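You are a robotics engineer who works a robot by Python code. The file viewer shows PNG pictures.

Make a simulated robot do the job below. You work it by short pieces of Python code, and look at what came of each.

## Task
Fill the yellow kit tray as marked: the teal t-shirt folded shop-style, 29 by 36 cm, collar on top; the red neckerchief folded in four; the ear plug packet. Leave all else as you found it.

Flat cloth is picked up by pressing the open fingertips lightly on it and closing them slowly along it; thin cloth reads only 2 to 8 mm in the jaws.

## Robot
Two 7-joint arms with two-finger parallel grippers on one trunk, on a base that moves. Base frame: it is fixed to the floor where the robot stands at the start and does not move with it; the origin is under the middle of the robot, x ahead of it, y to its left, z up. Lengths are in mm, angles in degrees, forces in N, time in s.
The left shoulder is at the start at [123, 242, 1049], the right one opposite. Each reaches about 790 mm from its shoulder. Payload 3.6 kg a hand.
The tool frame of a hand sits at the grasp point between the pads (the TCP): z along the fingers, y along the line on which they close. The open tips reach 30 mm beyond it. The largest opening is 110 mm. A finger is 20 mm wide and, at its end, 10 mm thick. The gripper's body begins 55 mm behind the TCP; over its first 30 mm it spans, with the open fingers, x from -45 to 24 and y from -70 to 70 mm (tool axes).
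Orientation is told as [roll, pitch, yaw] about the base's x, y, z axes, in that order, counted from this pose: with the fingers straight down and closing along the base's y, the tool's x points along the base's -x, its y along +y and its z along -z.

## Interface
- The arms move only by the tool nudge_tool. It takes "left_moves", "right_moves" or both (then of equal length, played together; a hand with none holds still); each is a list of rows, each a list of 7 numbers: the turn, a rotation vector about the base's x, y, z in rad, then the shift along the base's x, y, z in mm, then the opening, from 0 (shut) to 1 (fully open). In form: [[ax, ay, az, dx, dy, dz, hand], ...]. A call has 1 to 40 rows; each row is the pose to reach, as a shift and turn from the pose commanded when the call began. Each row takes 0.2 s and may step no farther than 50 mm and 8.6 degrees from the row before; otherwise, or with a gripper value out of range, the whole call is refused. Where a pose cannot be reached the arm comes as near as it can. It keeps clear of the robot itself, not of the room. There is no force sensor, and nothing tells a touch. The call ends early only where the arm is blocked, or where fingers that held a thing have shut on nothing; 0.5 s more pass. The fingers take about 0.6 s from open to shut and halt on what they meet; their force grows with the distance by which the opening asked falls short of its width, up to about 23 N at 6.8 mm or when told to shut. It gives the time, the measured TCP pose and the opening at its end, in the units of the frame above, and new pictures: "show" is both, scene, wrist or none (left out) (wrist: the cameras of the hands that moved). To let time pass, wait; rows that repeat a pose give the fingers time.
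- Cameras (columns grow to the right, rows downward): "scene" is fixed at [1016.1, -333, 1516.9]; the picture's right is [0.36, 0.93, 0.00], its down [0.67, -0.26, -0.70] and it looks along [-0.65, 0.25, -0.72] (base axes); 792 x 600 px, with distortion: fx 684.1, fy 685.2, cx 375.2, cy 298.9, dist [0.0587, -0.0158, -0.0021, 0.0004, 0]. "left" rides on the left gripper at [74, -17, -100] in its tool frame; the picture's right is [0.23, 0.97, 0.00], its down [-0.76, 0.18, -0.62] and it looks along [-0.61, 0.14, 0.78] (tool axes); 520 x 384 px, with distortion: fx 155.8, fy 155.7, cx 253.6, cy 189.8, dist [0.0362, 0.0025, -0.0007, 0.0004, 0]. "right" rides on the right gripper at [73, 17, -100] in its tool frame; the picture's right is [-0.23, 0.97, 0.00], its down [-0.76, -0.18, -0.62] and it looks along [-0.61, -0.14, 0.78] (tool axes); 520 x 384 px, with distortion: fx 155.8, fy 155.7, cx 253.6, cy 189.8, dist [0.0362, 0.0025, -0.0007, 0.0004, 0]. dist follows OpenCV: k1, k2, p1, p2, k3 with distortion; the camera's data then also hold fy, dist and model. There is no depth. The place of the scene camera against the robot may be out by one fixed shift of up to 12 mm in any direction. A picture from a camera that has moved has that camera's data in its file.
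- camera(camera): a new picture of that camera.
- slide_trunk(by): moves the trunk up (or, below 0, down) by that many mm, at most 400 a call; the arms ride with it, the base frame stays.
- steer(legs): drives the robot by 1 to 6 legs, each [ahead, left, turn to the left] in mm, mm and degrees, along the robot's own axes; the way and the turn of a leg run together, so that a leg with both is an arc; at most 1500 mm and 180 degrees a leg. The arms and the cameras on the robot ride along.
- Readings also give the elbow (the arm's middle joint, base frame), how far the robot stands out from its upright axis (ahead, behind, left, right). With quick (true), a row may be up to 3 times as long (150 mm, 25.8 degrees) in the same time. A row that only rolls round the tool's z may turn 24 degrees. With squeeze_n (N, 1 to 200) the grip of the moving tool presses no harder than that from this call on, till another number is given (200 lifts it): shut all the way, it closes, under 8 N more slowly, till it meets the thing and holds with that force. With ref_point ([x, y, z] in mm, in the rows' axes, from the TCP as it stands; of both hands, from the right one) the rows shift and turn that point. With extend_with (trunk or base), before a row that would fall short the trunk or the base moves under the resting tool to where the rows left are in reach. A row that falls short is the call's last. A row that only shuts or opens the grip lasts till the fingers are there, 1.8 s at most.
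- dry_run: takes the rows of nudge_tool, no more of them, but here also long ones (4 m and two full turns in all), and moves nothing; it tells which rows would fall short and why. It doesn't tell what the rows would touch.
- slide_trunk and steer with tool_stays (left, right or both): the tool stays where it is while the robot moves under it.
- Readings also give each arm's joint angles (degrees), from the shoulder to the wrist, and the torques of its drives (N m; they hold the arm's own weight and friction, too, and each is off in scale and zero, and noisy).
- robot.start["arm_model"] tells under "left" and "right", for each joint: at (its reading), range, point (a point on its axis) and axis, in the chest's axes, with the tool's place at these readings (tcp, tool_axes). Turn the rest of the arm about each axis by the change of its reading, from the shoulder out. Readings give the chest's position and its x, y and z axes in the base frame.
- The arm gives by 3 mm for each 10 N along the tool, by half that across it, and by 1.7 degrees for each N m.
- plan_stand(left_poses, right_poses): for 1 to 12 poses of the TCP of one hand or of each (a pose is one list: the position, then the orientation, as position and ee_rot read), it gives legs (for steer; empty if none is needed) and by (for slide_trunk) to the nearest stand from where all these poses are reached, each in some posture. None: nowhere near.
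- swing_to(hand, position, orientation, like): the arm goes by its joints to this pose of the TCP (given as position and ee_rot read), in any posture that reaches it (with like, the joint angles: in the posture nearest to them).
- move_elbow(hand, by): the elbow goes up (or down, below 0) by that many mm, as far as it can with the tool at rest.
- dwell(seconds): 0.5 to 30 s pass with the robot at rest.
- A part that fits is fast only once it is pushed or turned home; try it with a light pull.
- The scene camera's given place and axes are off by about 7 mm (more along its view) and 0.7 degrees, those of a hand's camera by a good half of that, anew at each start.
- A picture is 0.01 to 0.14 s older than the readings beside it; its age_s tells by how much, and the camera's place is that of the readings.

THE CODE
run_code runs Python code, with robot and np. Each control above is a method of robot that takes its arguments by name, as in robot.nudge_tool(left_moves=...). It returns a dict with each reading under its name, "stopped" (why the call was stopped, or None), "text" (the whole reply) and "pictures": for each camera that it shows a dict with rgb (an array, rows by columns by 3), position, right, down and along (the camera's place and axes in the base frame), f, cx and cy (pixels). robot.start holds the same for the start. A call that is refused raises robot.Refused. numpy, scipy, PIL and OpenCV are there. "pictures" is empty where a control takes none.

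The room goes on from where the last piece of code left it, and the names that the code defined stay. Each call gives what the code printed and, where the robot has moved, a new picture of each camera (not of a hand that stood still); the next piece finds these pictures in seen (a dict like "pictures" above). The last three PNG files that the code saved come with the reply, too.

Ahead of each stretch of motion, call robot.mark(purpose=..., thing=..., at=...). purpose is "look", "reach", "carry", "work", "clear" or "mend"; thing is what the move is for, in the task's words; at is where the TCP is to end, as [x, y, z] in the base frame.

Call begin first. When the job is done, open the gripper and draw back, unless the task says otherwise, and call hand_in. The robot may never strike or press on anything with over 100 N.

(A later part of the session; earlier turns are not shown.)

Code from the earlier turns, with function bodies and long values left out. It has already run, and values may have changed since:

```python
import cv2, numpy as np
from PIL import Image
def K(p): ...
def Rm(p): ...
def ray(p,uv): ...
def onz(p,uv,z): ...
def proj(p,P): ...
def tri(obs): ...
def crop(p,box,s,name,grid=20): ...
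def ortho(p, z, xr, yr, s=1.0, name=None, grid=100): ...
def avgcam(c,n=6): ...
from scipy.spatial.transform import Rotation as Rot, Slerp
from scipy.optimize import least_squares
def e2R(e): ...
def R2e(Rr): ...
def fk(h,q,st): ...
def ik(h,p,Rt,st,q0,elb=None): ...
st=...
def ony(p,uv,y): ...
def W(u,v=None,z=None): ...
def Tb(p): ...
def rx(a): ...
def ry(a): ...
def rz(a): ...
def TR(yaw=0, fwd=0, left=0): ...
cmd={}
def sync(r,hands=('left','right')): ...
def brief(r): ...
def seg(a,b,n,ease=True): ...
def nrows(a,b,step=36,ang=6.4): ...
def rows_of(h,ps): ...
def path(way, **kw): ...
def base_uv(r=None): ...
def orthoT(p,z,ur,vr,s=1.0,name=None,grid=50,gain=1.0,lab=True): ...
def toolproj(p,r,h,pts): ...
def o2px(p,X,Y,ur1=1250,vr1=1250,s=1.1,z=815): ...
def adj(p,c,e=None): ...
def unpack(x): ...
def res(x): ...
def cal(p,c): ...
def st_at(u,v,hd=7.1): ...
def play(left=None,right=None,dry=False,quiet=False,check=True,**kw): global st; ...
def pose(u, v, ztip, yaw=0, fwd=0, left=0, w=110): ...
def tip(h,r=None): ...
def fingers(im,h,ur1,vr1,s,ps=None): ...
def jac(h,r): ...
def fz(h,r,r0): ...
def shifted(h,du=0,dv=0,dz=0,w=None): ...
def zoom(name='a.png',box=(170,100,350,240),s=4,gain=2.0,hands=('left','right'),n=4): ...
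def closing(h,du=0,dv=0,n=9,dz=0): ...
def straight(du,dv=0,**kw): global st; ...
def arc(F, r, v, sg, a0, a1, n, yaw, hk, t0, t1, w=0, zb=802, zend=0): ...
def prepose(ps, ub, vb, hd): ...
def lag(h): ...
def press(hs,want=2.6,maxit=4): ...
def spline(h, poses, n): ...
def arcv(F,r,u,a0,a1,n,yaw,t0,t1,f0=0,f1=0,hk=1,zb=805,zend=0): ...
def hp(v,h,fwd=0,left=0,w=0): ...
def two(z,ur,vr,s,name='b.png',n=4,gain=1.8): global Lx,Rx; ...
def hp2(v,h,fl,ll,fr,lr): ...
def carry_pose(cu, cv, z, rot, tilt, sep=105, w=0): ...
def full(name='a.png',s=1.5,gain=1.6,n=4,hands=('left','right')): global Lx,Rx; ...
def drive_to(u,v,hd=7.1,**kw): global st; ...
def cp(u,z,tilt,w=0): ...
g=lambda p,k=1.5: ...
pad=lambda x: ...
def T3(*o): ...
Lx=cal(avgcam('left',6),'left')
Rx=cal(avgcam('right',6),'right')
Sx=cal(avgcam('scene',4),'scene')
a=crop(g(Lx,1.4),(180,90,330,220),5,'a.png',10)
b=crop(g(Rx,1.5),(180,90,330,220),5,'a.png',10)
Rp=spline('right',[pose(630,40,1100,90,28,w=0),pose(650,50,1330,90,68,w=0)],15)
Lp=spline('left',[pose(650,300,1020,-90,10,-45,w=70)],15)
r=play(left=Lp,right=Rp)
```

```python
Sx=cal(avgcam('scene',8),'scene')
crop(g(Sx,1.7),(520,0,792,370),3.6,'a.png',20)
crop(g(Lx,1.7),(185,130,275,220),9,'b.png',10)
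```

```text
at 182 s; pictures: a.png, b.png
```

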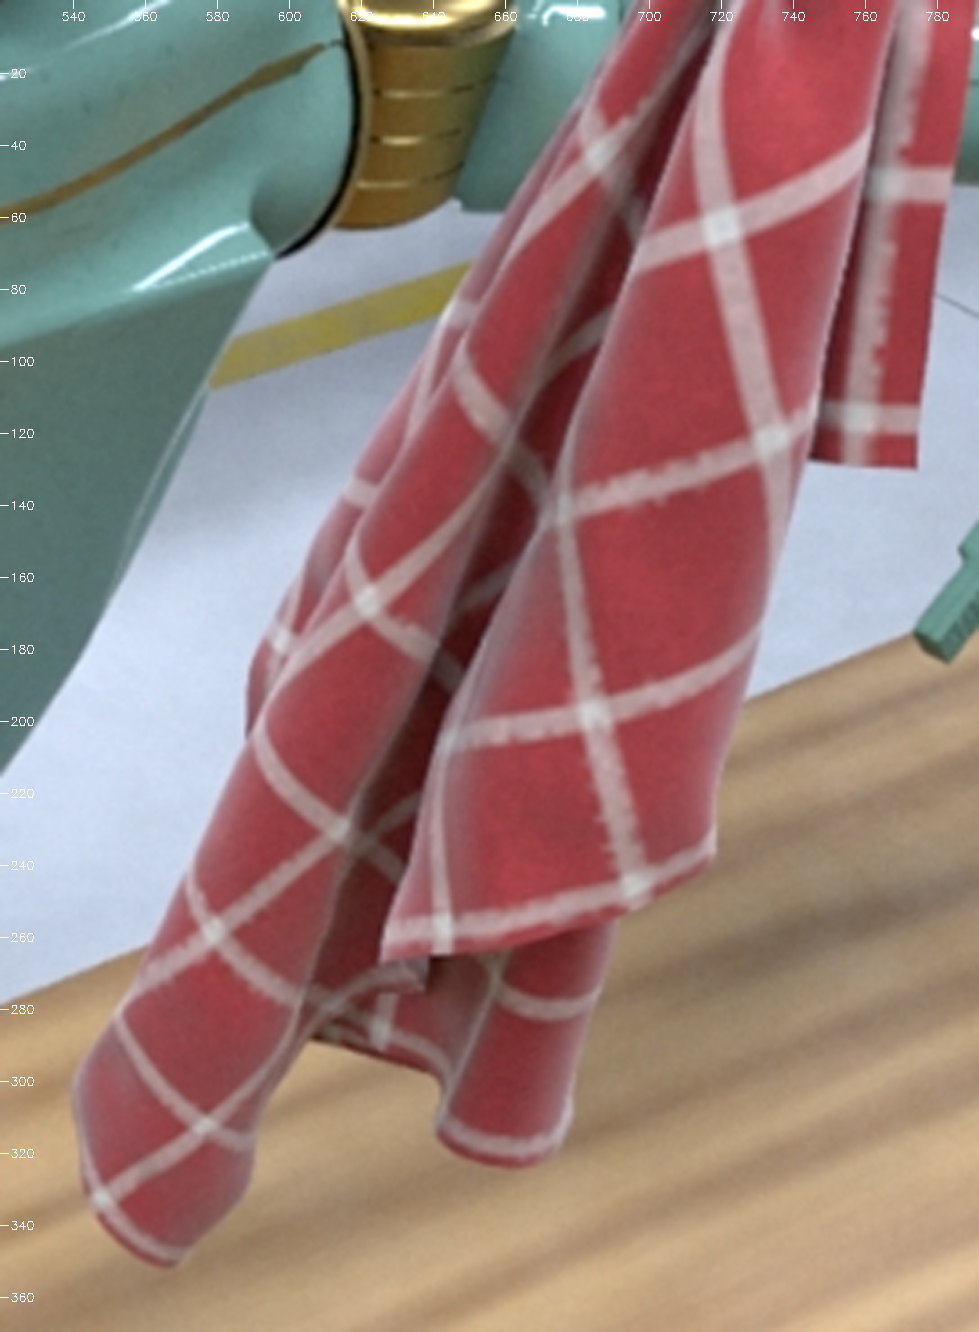

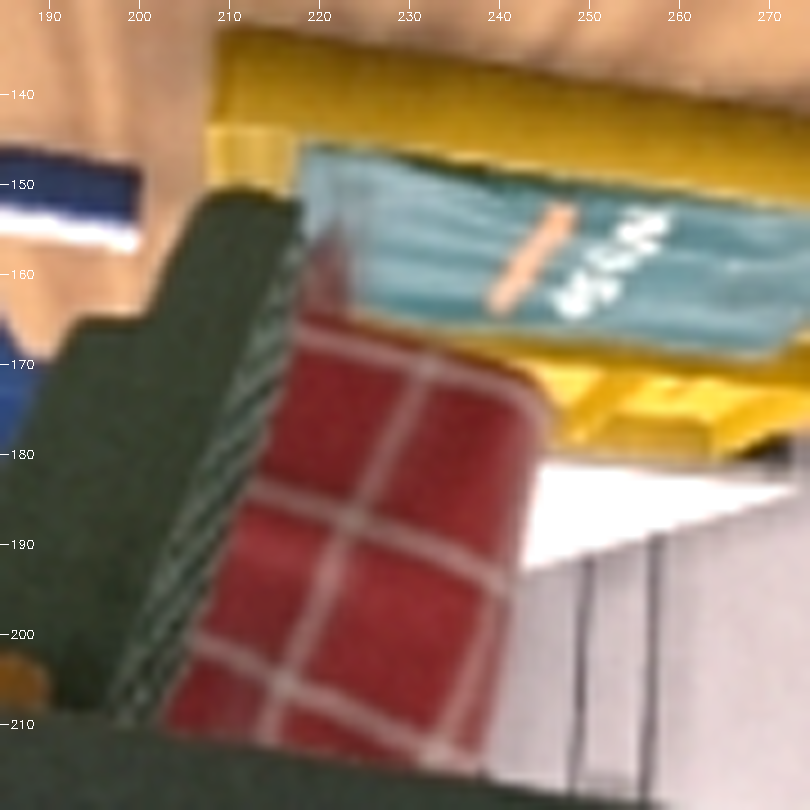

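```python
robot.mark(purpose="reach",thing="red neckerchief: a hanging corner",at=pose(640,120,960,-90,0,-80)[0].tolist())
Lp=spline('left',[pose(650,300,985,-90,8,-82,w=110)],7)
r=play(left=Lp)
Lx=cal(avgcam('left',8),'left'); Sx=cal(avgcam('scene',4),'scene')
c=crop(g(Lx,2.0),(160,20,320,230),6,'b.png',10)
```

```text
t=183.8 stop=None base=[105.8, 137.9, 7.1] chest=[209.6, 150.3, 1055.4]
 left uvz=[645.6 328.7 988.5] rot=[6.8, -82.1, -81.8] w=109.9 q=[ 63  66 -42 107 164 -62 -54] elbow=[363. 643. 966.] tq=[10.77, 6.15, 7.07, 1.15, 0.83, 0.66, -0.1]
 right uvz=[ 622.1   49.2 1341.7] rot=[-67.9, 0.0, 97.2] w=2.4 q=[ 146   18  -60   95  118 -142   31] elbow=[ 474. -190. 1252.] tq=[10.84, 0.55, 5.92, -3.0, -1.1, -0.6, 0.12]
at 184 s; pictures: scene, left, b.png
```

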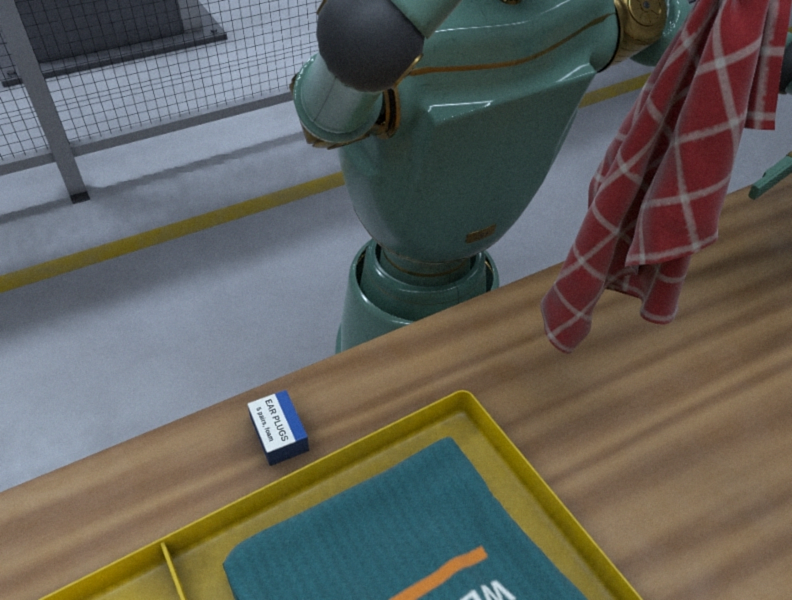

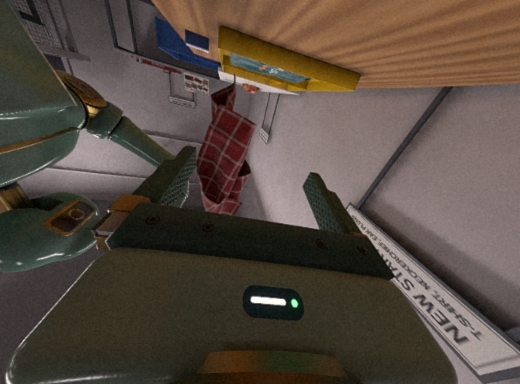

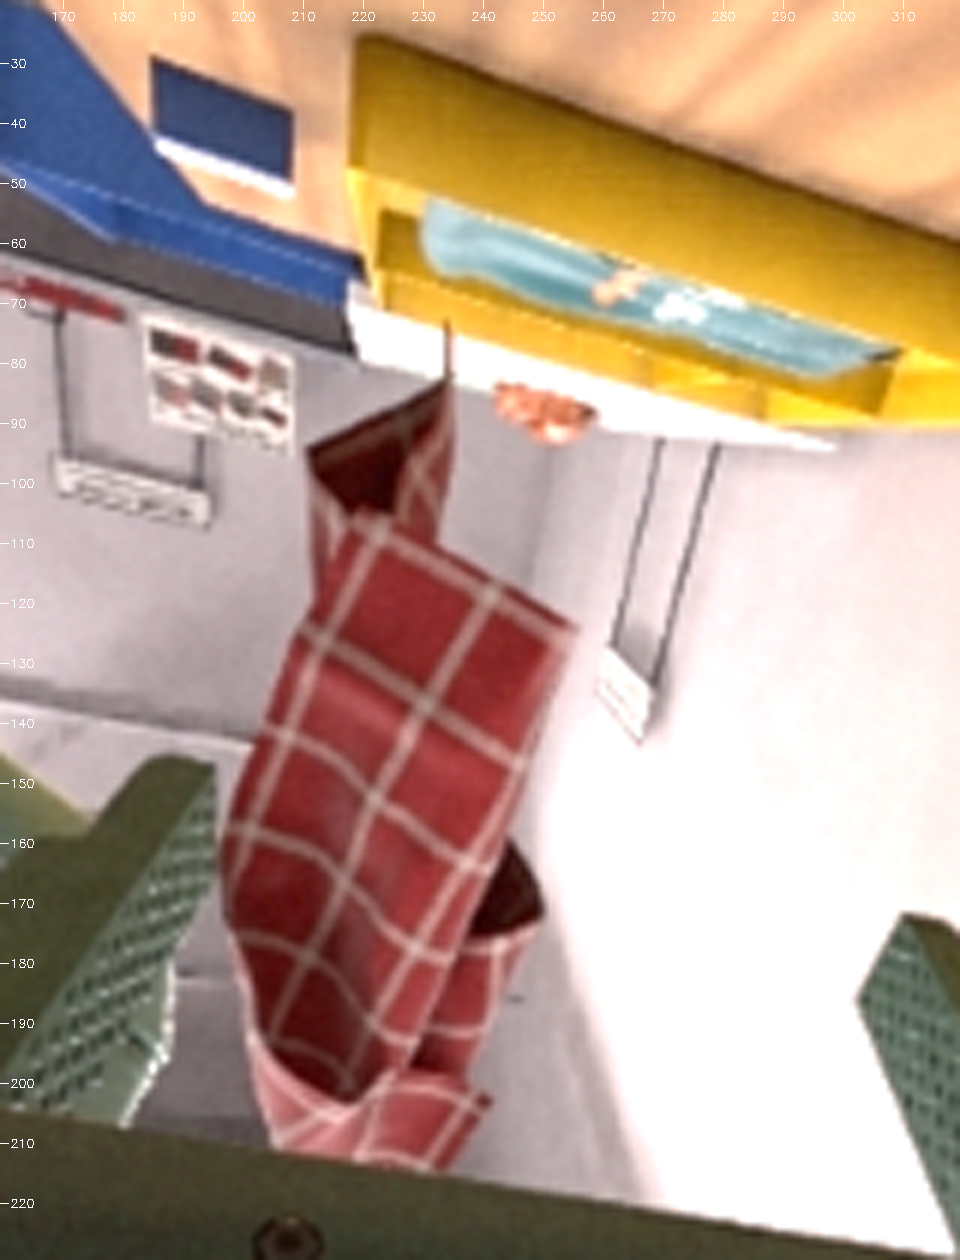

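```python
def along(p,uv,ds): 
    d=ray(p,uv)[0]; return np.array(p['position'])+np.outer(ds,d)
P=along(Lx,(256,124),[280,300,320,340,360,380]); print(np.c_[Tb(P),proj(Sx,P)])
def sheet(p,pts,d0,per=46.5):
    # pts {(i,j):px}; depths from the grid spacing
    ks=list(pts); D=ray(p,[pts[k] for k in ks]); o=np.array(p['position'])
    def f(d):
        X=o+D*d[:,None]; r=[]
        for a,ka in enumerate(ks):
            for b,kb in enumerate(ks):
                if b>a:
                    n=np.hypot(ka[0]-kb[0],ka[1]-kb[1])
                    if n<1.5: r.append((np.linalg.norm(X[a]-X[b])-per*n)*(1 if n==1 else .5))
        return np.r_[r,(d-d0)*.005]
    s=least_squares(f,d0*np.ones(len(ks)) if np.isscalar(d0) else d0); X=Tb(o+D*s.x[:,None])
    for k,x,uv in zip(ks,X,proj(Sx,W(X))): print(k,x,uv)
    print('cost',s.cost); return dict(zip(ks,X))
pts={(0,0):(253,126),(1,0):(241.3,119),(2,0):(222.3,109),(0,1):(245,147.5),(1,1):(230,137),(2,1):(212.3,127),(0,2):(238,164),(1,2):(221.5,153),(2,2):(206.5,142.5),(0,3):(230,179),(1,3):(217,167)}
a=sheet(Lx,pts,np.array([310.,345,345,320,350,350,335,360,355,345,370]))
a=sheet(Lx,pts,np.array([380.,345,345,380,350,350,385,360,355,395,370]))
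X=T3((Lx,(241,203)),(Sx,(774,129.5)))
X=T3((Lx,(234,73)),(Sx,(566,351)))
```

```text
[[673.3 164.6 961.8 727.1 280.5]
 [677.5 145.2 964.3 718.3 287. ]
 [681.7 125.8 966.8 709.4 293.7]
 [685.8 106.4 969.4 700.1 300.5]
 [690.   87.  971.9 690.7 307.5]
 [694.2  67.6 974.4 681.  314.7]]
(0, 0) [683.7  91.3 976.3] [690.5 299.6]
(1, 0) [662.3  50.4 972.7] [646.5 302.4]
(2, 0) [618.7  61.6 960.4] [623.3 282.3]
(0, 1) [ 675.6   89.5 1024. ] [698.7 263.5]
(1, 1) [ 641.8   59.3 1014.2] [650.2 260.6]
(2, 1) [ 600.7   48.8 1001.9] [613.  249.6]
(0, 2) [ 667.9   78.7 1069.7] [700.7 228.7]
(1, 2) [ 626.7   57.8 1055.7] [650.3 222.9]
(2, 2) [ 589.    32.7 1043.6] [603.8 219.1]
(0, 3) [ 654.6   75.2 1115.1] [704.  185.4]
(1, 3) [ 619.5   46.2 1099.1] [649.2 188.5]
cost 24.571213100484083
(0, 0) [694.2  38.7 983.9] [663.2 318.3]
(1, 0) [660.4  66.  970.9] [655.5 297.6]
(2, 0) [618.5  78.7 958.9] [634.2 278.1]
(0, 1) [ 682.2   51.5 1034.7] [679.5 272.1]
(1, 1) [ 641.7   61.5 1013.7] [651.5 260.1]
(2, 1) [601.1  60.3 999.7] [620.7 248.1]
(0, 2) [ 668.2   76.5 1070.6] [699.6 228.9]
(1, 2) [ 626.6   58.9 1055.3] [651.  222.8]
(2, 2) [ 589.4   39.4 1041.7] [608.4 218.8]
(0, 3) [ 654.7   74.2 1115.6] [703.5 185.3]
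(1, 3) [ 619.5   46.3 1099.1] [649.2 188.5]
cost 56.78427267706692
[ 701.7   55.  1206.1] 2.7
[634.6 -14.1 892.1] 2.8
at 184 s; pictures: none, as the robot has not moved
```

```python
LA=Lx
for fw,ln in((10,-80),(15,-78),(20,-75)):
    Lp=spline('left',[pose(672,165,1000,-90,fw,ln,w=60)],6)
    try:
        r=play(left=Lp); break
    except RuntimeError as e:
        print(fw,ln,e)
        if 'STOPPED' in str(e): break
Lx=cal(avgcam('left',8),'left'); Sx=cal(avgcam('scene',4),'scene')
c=crop(g(Lx,2.0),(160,20,340,230),5.5,'b.png',10)
```

```text
t=185.5 stop=None base=[105.8, 137.9, 7.1] chest=[209.4, 150.3, 1055.7]
 left uvz=[ 666.4  193.7 1005. ] rot=[9.9, -80.0, -82.8] w=59.9 q=[ 74  47 -49 111 129 -47 -30] elbow=[448. 578. 942.] tq=[12.47, 2.82, 6.89, 1.73, 0.49, 0.83, -0.11]
 right uvz=[ 622.1   49.4 1341.6] rot=[-67.9, 0.0, 97.3] w=2.4 q=[ 145   18  -60   95  118 -142   31] elbow=[ 474. -190. 1252.] tq=[11.07, 1.23, 5.96, -3.13, -1.07, -0.6, 0.13]
at 185 s; pictures: scene, left, b.png
```

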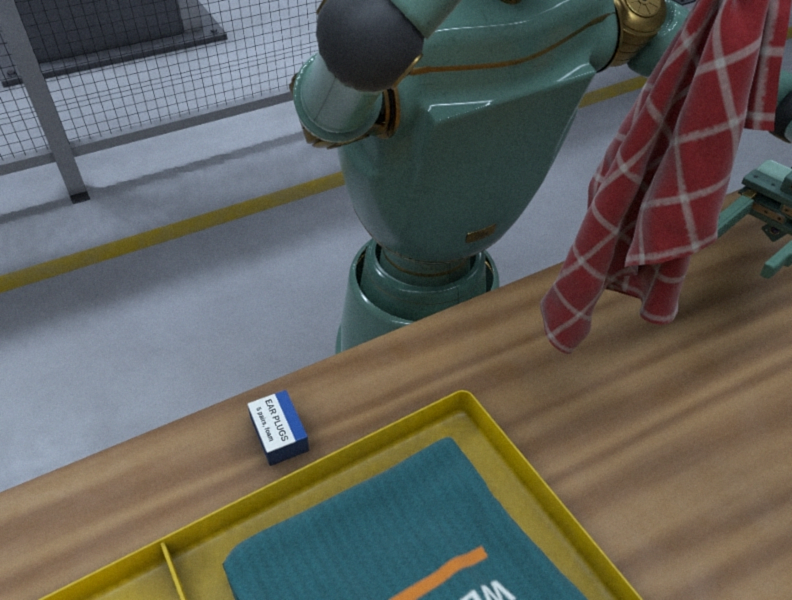

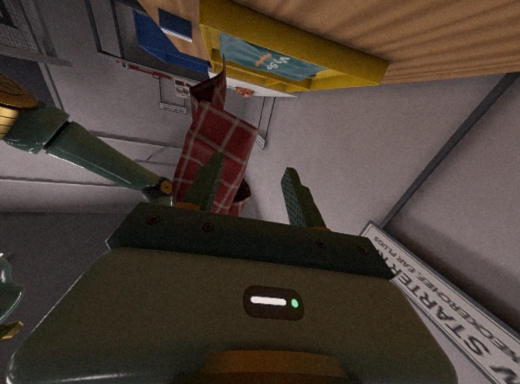

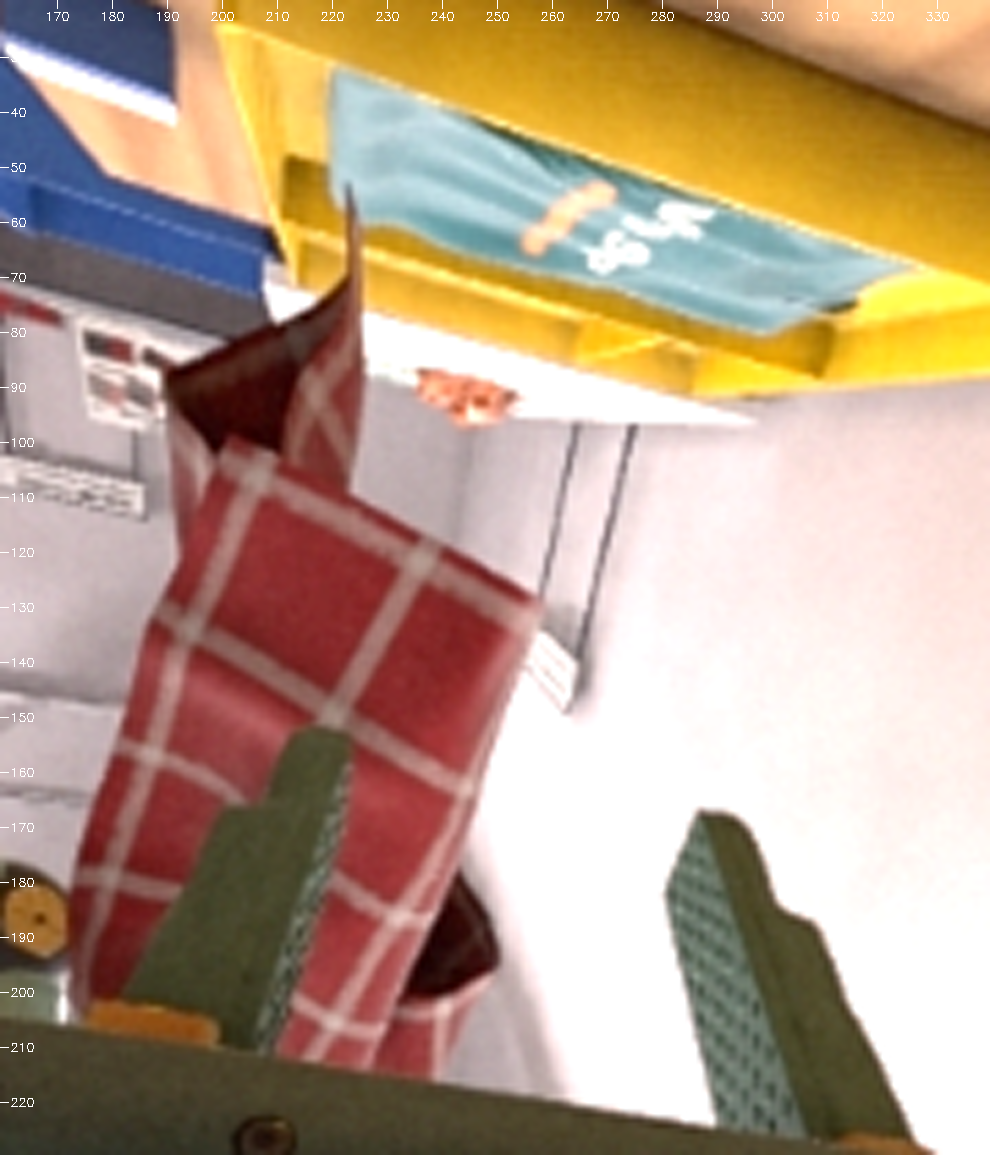

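```python
LB=Lx
ptsB={(0,0):(254.5,131.5),(1,0):(236.5,122),(2,0):(205.5,107),(0,1):(243.5,162.5),(1,1):(220.5,149),(2,1):(194,135),(0,2):(232,186.5),(2,2):(187,157),(0,3):(220.5,205.5)}
G={}
for k in ptsB:
    X,e=tri([(LA,pts[k]),(LB,ptsB[k])]); G[k]=Tb(X); print(k,G[k],np.abs(e).max(),proj(Sx,X)[0])
for n_,a_,b_ in(('tip',(256,124),(258,128.5)),('B',(234,73),(223,53)),('k',(210.5,94),(189.5,87)),('e',(217.5,104.5),(201.5,99))):
    X,e=tri([(LA,a_),(LB,b_)]); print(n_,Tb(X),np.abs(e).max(),proj(Sx,X)[0])
crop(g(Sx,1.8),(580,220,740,360),7,'a.png',10)
Lh=cal(avgcam('left',20),'left'); crop(g(Lh,2.0),(205,100,275,215),10,'b.png',10)
```

```text
(0, 0) [679.6 111.4 973.3] 0.0 [700.4 292.8]
(1, 0) [657.1 102.4 967.2] 1.0 [676.9 286.9]
(2, 0) [619.2  14.1 964.7] 0.0 [592.  294.1]
(0, 1) [ 681.7   63.  1030.6] 1.0 [686.3 271. ]
(1, 1) [ 645.6   27.  1022.3] 0.8 [631.6 267.1]
(2, 1) [ 598.2  -28.1 1017.8] 0.5 [559.3 260.4]
(0, 2) [ 671.    58.7 1077.8] 0.1 [690.8 230.7]
(2, 2) [ 586.8  -14.7 1058.4] 0.6 [570.2 220.9]
(0, 3) [ 657.8   39.1 1133.8] 0.4 [684.8 182.2]
tip [691.8  78.6 973.1] 0.1 [686.6 310.6]
B [639.4 -19.1 889.7] 0.8 [566.7 359.5]
k [586.9 -61.  943.1] 0.2 [517.2 312. ]
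e [609.  -18.3 958.1] 1.3 [562.  302.3]
at 185 s; pictures: a.png, b.png
```

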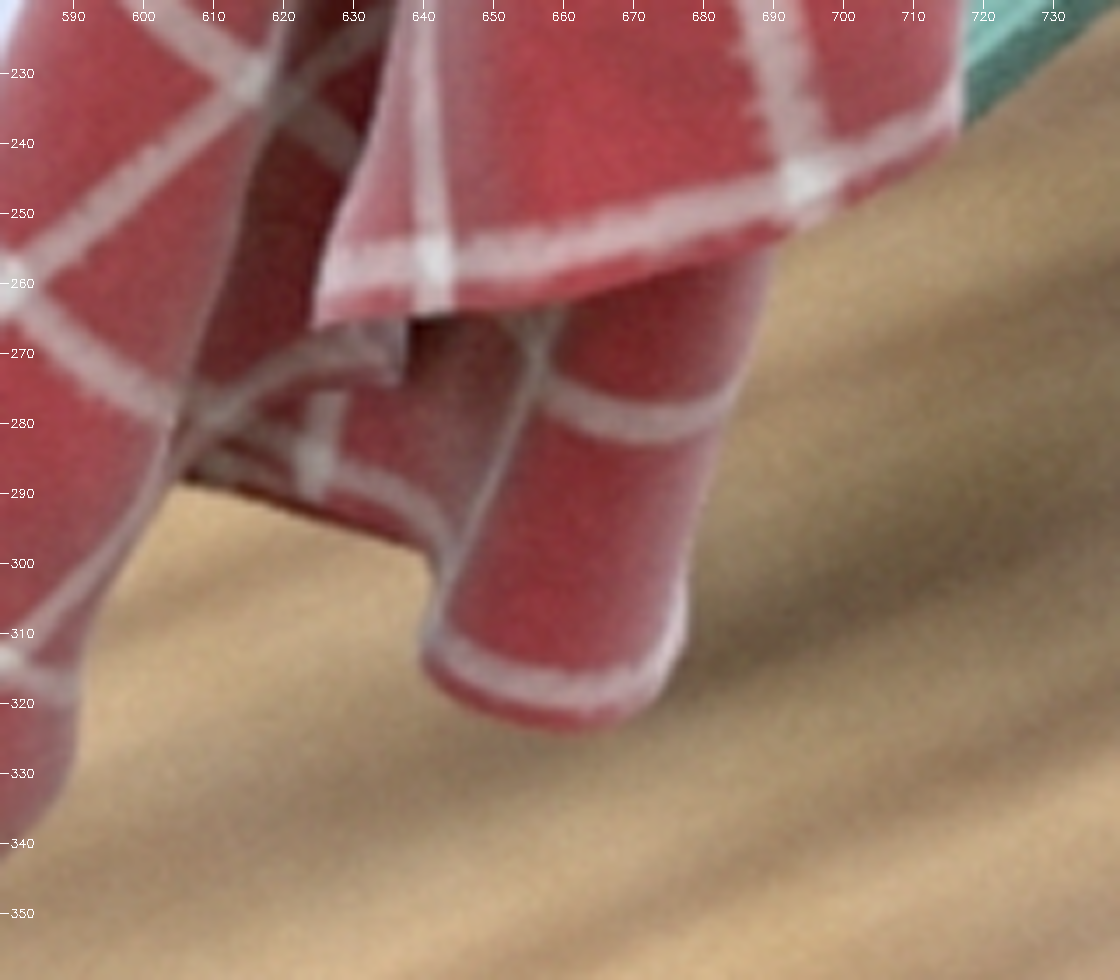

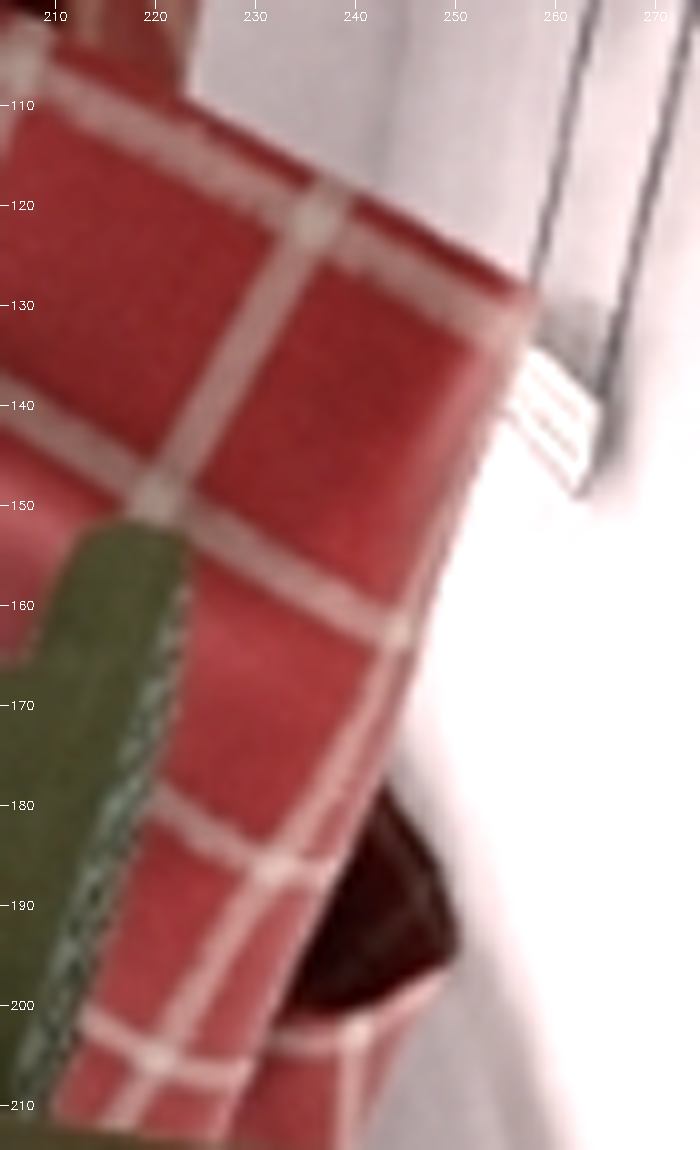

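```python
def spin(ps,ang,c=None,d=(0,0,0)):
    p,Rr,g_=ps; c=p+30*Rr[:,2] if c is None else c; Q=rz(ang)
    return (c+Q@(p-c)+W(*d),Q@Rr,g_)
robot.mark(purpose="work",thing="red neckerchief: turn a hanging corner to the other hand",at=spin(cmd['right'],80)[0].tolist())
Rp=[spin(cmd['right'],80*(.6*t+.4*t*t*(3-2*t))) for t in np.arange(1,17)/16]
r=play(right=Rp)
Lx=cal(avgcam('left',8),'left'); Sx=cal(avgcam('scene',4),'scene')
c=crop(g(Lx,2.0),(160,20,340,230),5,'b.png',10)
crop(g(Sx,1.7),(550,0,792,380),3,'a.png',20)
```

```text
t=189.0 stop=None base=[105.8, 137.9, 7.1] chest=[210.4, 150.4, 1054.2]
 left uvz=[ 666.5  193.8 1005. ] rot=[9.8, -80.0, -82.8] w=59.9 q=[ 74  47 -49 111 129 -47 -29] elbow=[448. 578. 941.] tq=[12.84, 2.22, 6.96, 1.36, 0.44, 0.78, -0.05]
 right uvz=[ 645.8   22.2 1341.6] rot=[-68.1, -0.1, 177.2] w=2.4 q=[ 118   14  -15   72  140 -126  -54] elbow=[ 538. -189. 1136.] tq=[14.95, -0.67, 3.76, 1.69, -0.27, 0.42, 0.16]
at 190 s; pictures: scene, right, b.png, a.png
```

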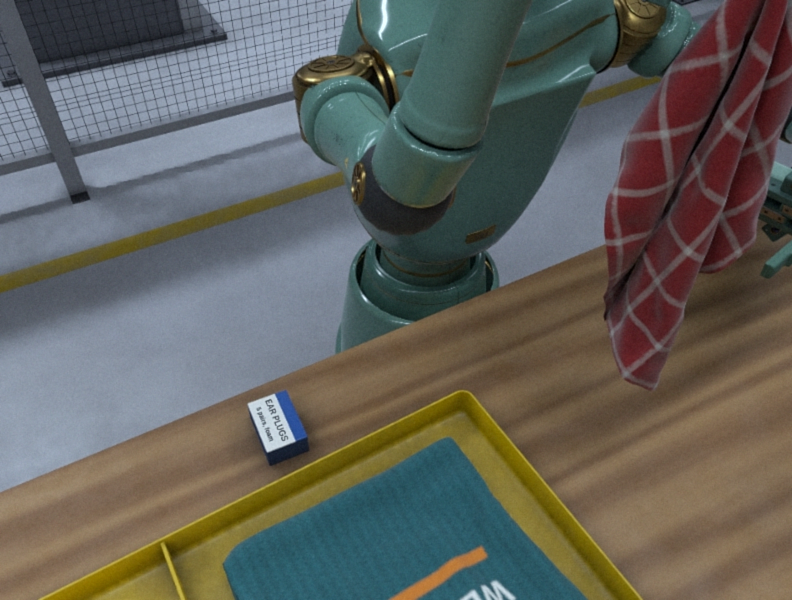

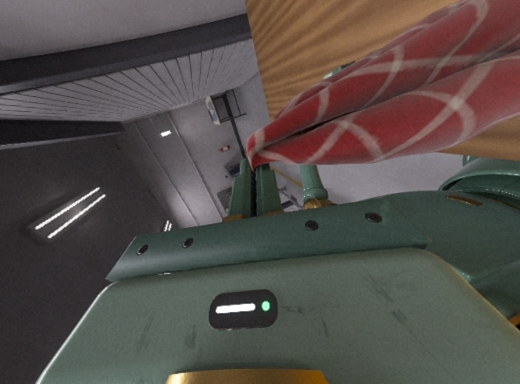

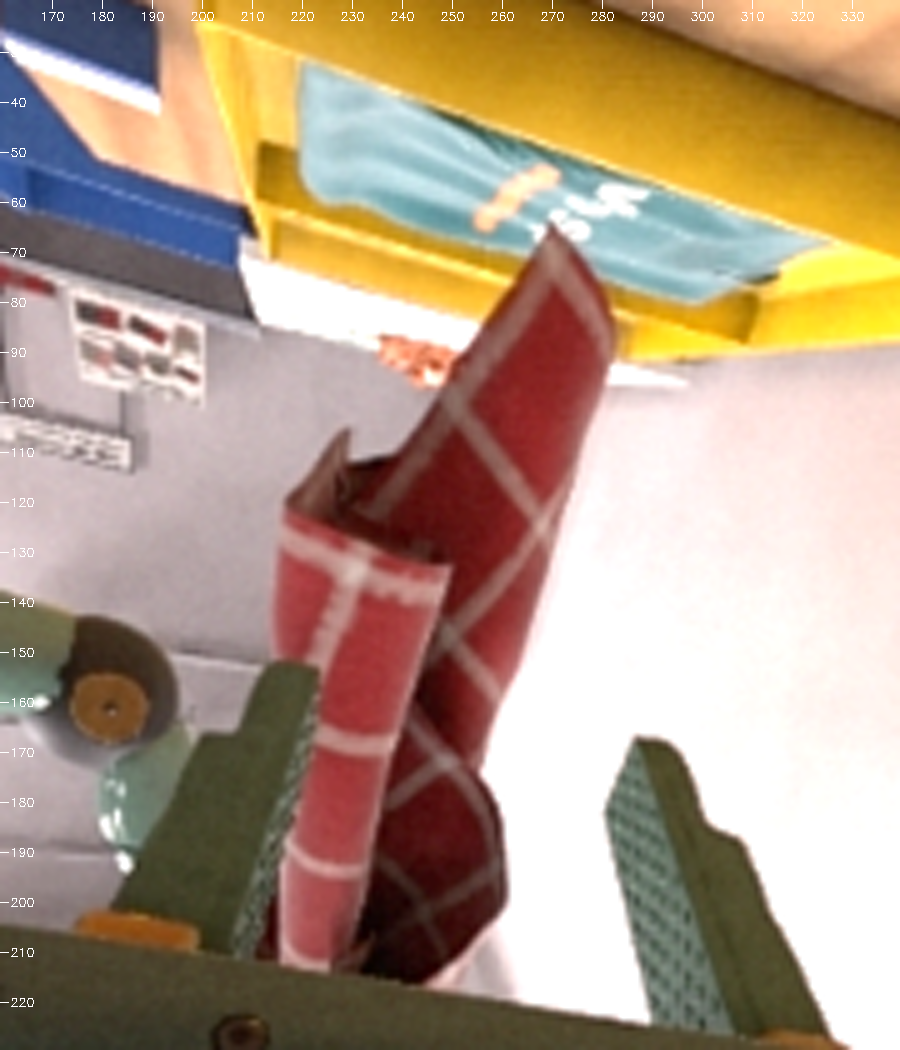

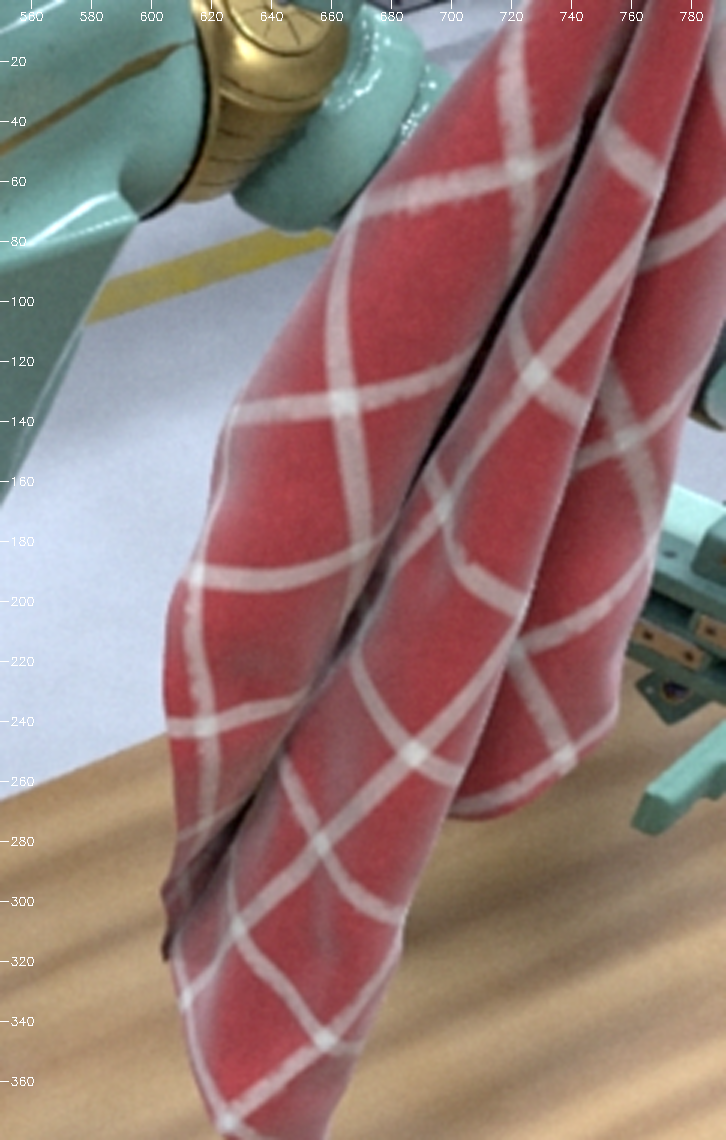

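```python
D_=T3((Lx,(229,105)),(Sx,(604,321)))
A0=np.array([701.7,55,1206.1]); c_=np.array([650,50,0]); A_=c_+rz(80)@(A0-c_); print('A',A_)
def frame(zdir,ydir):
    z=W(zdir)/np.linalg.norm(zdir); y=W(ydir); y=y-z*(y@z); y/=np.linalg.norm(y); return np.c_[np.cross(y,z),y,z]
def P_(tp,Rr,w): return (W(tp)-30*Rr[:,2],Rr,w/110.)
print(Tb(cmd['left'][1][:,1]))
qL=np.array(st['left_joint angles'])
for psi in(0,20,35):
  for al in(0,25,45):
    zd=rz(psi)@np.array([0,-np.cos(np.radians(al)),np.sin(np.radians(al))]); o=[]
    for sg in(1,-1):
        Rr=frame(zd,rz(psi)@np.array([sg,0,0.])); p=P_(A_,Rr,40)
        for q7 in((-30,) if sg==1 else (-170,150)):
            q0=qL.copy(); q0[6]=q7; q,e,el=ik('left',p[0],p[1],st,q0); er=np.degrees(Rot.from_matrix(fk('left',q,st)[1]@Rr.T).magnitude()); o.append((q.round().astype(int),round(er)))
    print(psi,al,o)
for yaw in(-90,90):
  for ln in(0,-30,-50):
    for fw in(0,40):
        p=pose(650,200,1200 if fw else 850,yaw,fw,ln); q0=np.array([120,35,-85,100,130,-110,0 if yaw<0 else 170.]); q,e,el=ik('left',p[0],p[1],st,q0)
        print(yaw,ln,fw,q.round(),round(np.degrees(Rot.from_matrix(fk('left',q,st)[1]@p[1].T).magnitude())))
```

```text
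[653.8   5.  955.7] 1.5
A [ 654.1  101.8 1206.1]
[1.  0.2 0. ]
0 0 [(array([ 99,  32, -48,  98, 141, -54, -16]), 0), (array([  83,    8,  -15,   98,  122,  -88, -172]), 0), (array([ 99,  32, -48,  98, 141, -54, 164]), 0)]
0 25 [(array([ 77,  22, -35, 103, 140, -38, -36]), 0), (array([  68,  -23,   10,  106,  111, -102, -172]), 3), (array([ 77,  22, -35, 103, 140, -38, 144]), 0)]
0 45 [(array([ 62,   4, -24, 102, 143, -39, -54]), 0), (array([  93,   32,  -71,  102,   42,   43, -153]), 0), (array([ 62,   4, -24, 102, 143, -39, 126]), 0)]
20 0 [(array([ 98,  35, -46, 115,  95, -45,  25]), 0), (array([  97,   34,  -45,  115,   95,  -47, -155]), 0), (array([138,  45, -97, 115, 127,  -5, 172]), 0)]
20 25 [(array([ 98,  41, -67, 119, 134,  11, -49]), 0), (array([  70,   19,  -30,  119,   77,  -33, -170]), 0), (array([ 98,  41, -67, 119, 134,  11, 131]), 0)]
20 45 [(array([ 61,  11, -32, 115, 112, -10, -50]), 0), (array([  68,   20,  -42,  115,   52,    6, -172]), 0), (array([ 61,  11, -32, 115, 112, -11, 130]), 0)]
35 0 [(array([ 91,  24, -36, 124,  72, -72,  53]), 0), (array([  93,   26,  -39,  124,   71,  -68, -125]), 0), (array([ 165,   37, -124,  124,  164,   23,  138]), 0)]
35 25 [(array([106,  40, -75, 128, 150,  40, -83]), 0), (array([  62,    3,  -23,  128,   50,  -53, -155]), 0), (array([106,  40, -75, 128, 150,  40,  97]), 0)]
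35 45 [(array([ 72,  22, -50, 121, 119,  25, -79]), 0), (array([  54,    2,  -29,  121,   37,  -16, -172]), 0), (array([ 72,  22, -50, 121, 119,  25, 101]), 0)]
-90 0 0 [ 114.   24.  -95.   98.  129. -106.   17.] 0
-90 0 40 [ 154.   24.  -86.   96.  138. -119.   23.] 0
-90 -30 0 [ 97.  42. -79. 106. 122. -82.  -5.] 0
-90 -30 40 [ 141.   37.  -72.  107.  125. -100.   29.] 0
-90 -50 0 [ 84.  49. -71. 106. 127. -66. -27.] 0
-90 -50 40 [130.  45. -63. 115. 114. -83.  34.] 0
90 0 0 [ 141.   13. -131.   98.  143.  -69.  172.] 0
90 0 40 [ 170.   21. -112.   88.  144.  -91.  172.] 7
90 -30 0 [103.  43. -87. 106. 123. -77. 172.] 0
90 -30 40 [ 170.   36. -115.  100.  142.  -64.  172.] 7
90 -50 0 [ 86.  50. -73. 106. 128. -65. 152.] 0
90 -50 40 [ 170.   46. -119.  108.  139.  -43.  172.] 7
at 190 s; pictures: none, as the robot has not moved
```

```python
zd=rz(20)@np.array([0,-1,0.]); RA=frame(zd,rz(20)@np.array([-1,0,0.]))
def rolled(ps,ang): return (ps[0],ps[1]@rz(ang),ps[2])
def roll_path(h,target,roll,n):
    # straight move to target while rolling by 'roll' degrees about the tool's z
    base=seg(cmd[h],rolled(target,-roll),n); t=np.arange(1,n+1)/n; t=.5*t+.5*t*t*(3-2*t)
    return [rolled(p,roll*k) for p,k in zip(base,t)]
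tg=P_(A_+[0,0,12]-70*zd,RA,60)
Lp=roll_path('left',tg,180,28)
robot.mark(purpose="reach",thing="red neckerchief: the high corner",at=P_(A_+[0,0,12]+22*zd,RA,0)[0].tolist())
r=play(left=Lp)
Lx=cal(avgcam('left',8),'left'); Sx=cal(avgcam('scene',4),'scene')
c=crop(g(Lx,1.7),(150,20,370,230),5,'b.png',10); print(proj(Lx,W(A_)))
```

```text
t=195.9 stop=None base=[105.8, 137.9, 7.1] chest=[209.6, 150.2, 1055.9]
 left uvz=[ 619.7  195.4 1217.7] rot=[47.3, 89.8, 164.4] w=59.9 q=[  85   32  -22  120  106  -68 -153] elbow=[505. 522. 974.] tq=[13.52, 1.06, 4.34, -0.97, -0.02, 0.79, -0.02]
 right uvz=[ 645.5   22.1 1341.7] rot=[-68.0, -0.1, 177.0] w=2.4 q=[ 118   15  -15   73  140 -126  -54] elbow=[ 538. -190. 1137.] tq=[15.3, -0.6, 3.78, 1.48, -0.13, 0.41, 0.12]
[[250.6 149.8]]
at 196 s; pictures: scene, left, b.png
```

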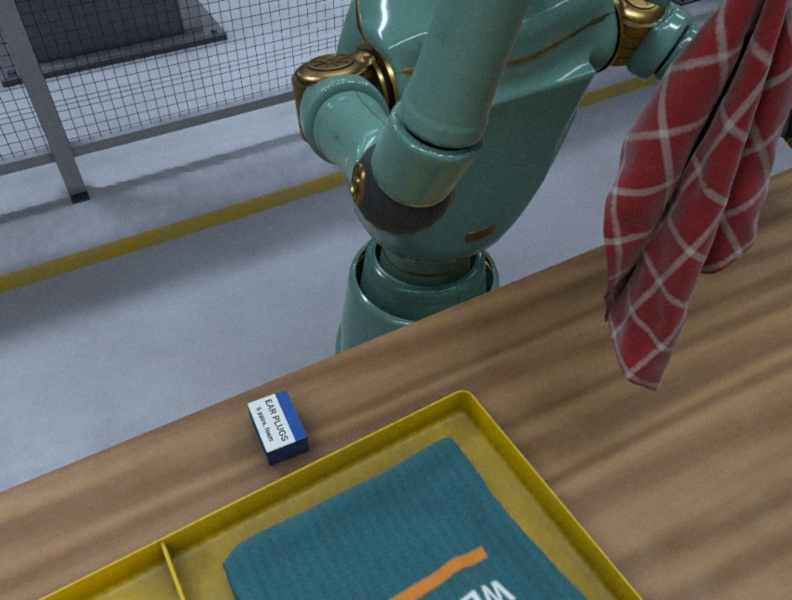

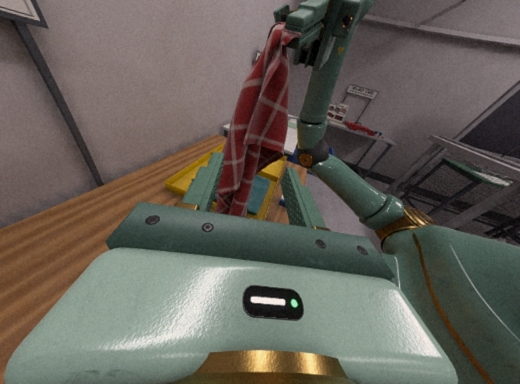

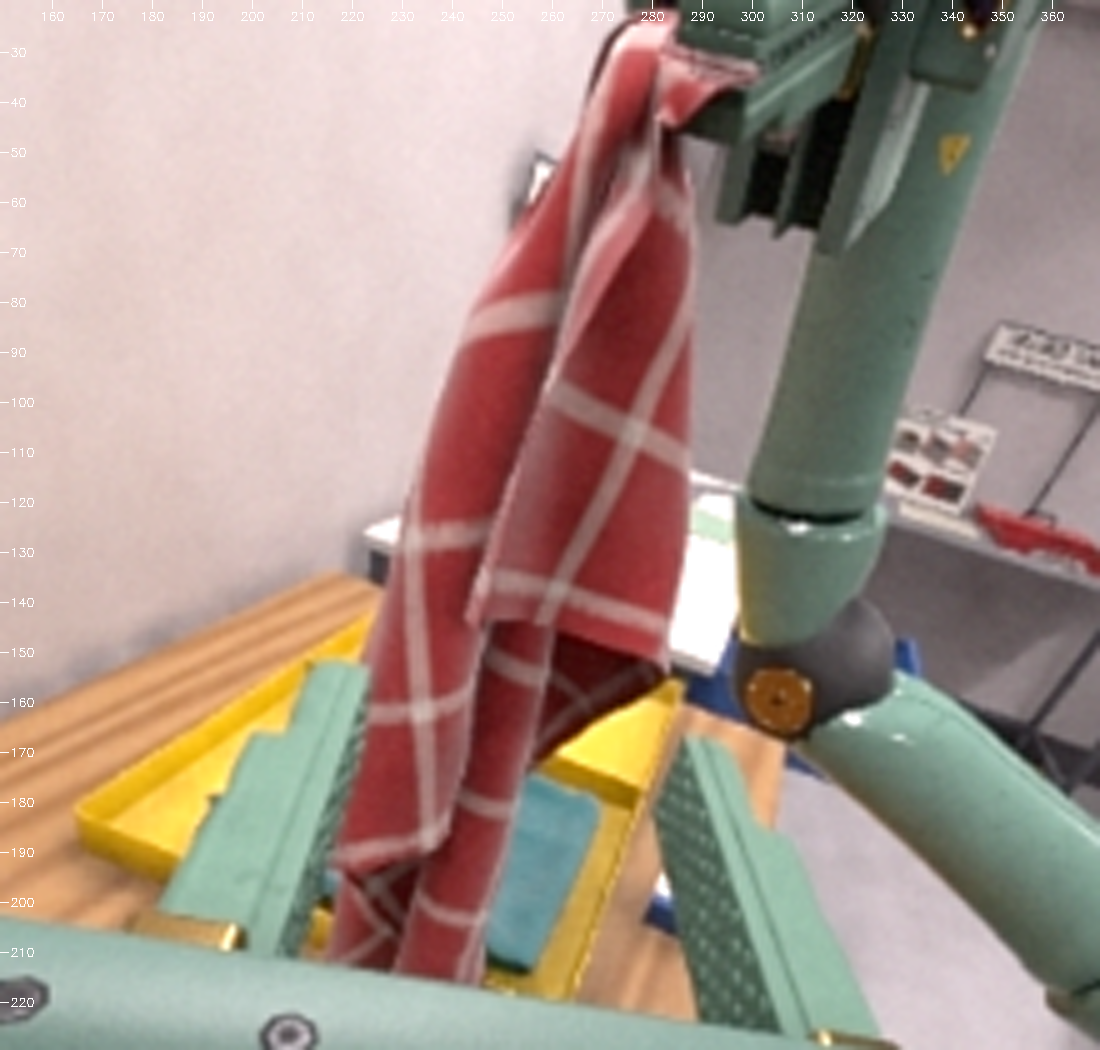

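```python
import inspect
print(brief() if callable(brief) else '')
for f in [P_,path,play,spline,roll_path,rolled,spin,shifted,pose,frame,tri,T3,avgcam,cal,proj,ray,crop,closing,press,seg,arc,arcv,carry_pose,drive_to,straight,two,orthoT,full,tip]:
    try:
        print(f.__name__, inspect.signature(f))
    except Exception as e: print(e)
print(A_,D_,zd,RA)
```

```text
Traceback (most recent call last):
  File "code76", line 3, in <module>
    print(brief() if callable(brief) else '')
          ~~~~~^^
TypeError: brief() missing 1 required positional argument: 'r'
at 196 s; pictures: none, as the robot has not moved
```

```python
import inspect
print(A_,D_,zd,RA)
brief(st)
print(st['text'] if 'text' in st else st.keys())
```

```text
<lambda> (p, k=1.5)
[ 654.1  101.8 1206.1] [653.8   5.  955.7] [ 0.3 -0.9  0. ] [[ 0.  -0.9  0.5]
 [ 0.  -0.5 -0.9]
 [ 1.   0.   0. ]]
t=195.9 stop=None base=[105.8, 137.9, 7.1] chest=[209.6, 150.2, 1055.9]
 left uvz=[ 619.7  195.4 1217.7] rot=[47.3, 89.8, 164.4] w=59.9 q=[  85   32  -22  120  106  -68 -153] elbow=[505. 522. 974.] tq=[13.52, 1.06, 4.34, -0.97, -0.02, 0.79, -0.02]
 right uvz=[ 645.5   22.1 1341.7] rot=[-68.0, -0.1, 177.0] w=2.4 q=[ 118   15  -15   73  140 -126  -54] elbow=[ 538. -190. 1137.] tq=[15.3, -0.6, 3.78, 1.48, -0.13, 0.41, 0.12]
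time: 195.9
left_position: [590.8, 270.5, 1217.7]
left_ee_rot: [47.3, 89.8, 164.4]
left_width: 59.9
left_joint angles: [84.8, 32.1, -22.2, 119.9, 105.9, -68.0, -153.1]
left_joint torques: [13.52, 1.06, 4.34, -0.97, -0.02, 0.79, -0.02]
left_elbow: [437.1, 580.1, 974.0]
right_position: [637.8, 101.7, 1341.7]
right_ee_rot: [-68.0, -0.1, 177.0]
right_width: 2.4
right_joint angles: [117.8, 14.6, -15.1, 72.6, 139.7, -125.5, -53.8]
right_joint torques: [15.3, -0.6, 3.78, 1.48, -0.13, 0.41, 0.12]
right_elbow: [557.0, -122.0, 1137.0]
left joints allow a turn about the tool's z of: [20.0, -360.0]
trunk travel left (down, up): [-170.0, 594.0]
robot x, y, heading: [105.8, 137.9, 7.1]
stands out: [600.0, 300.0, 470.0, 380.0]
chest position: [209.6, 150.2, 1055.9]
chest axes: [[0.9501, 0.1178, -0.2889], [-0.1231, 0.9924, 0.0], [0.2867, 0.0356, 0.9574]]
at 196 s; pictures: none, as the robot has not moved
```

```python
S=avgcam('scene',4); L=avgcam('left',6); Rr=avgcam('right',6)
from PIL import Image
Image.fromarray(np.asarray(S['rgb']).astype(np.uint8)).resize((1188,900),Image.LANCZOS).save('s.png')
Image.fromarray(np.clip(np.asarray(L['rgb'])*1.5,0,255).astype(np.uint8)).resize((1300,960),Image.LANCZOS).save('l.png')
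Image.fromarray(np.clip(np.asarray(Rr['rgb'])*1.5,0,255).astype(np.uint8)).resize((1300,960),Image.LANCZOS).save('r.png')
```

```text
at 196 s; pictures: s.png, l.png, r.png
```

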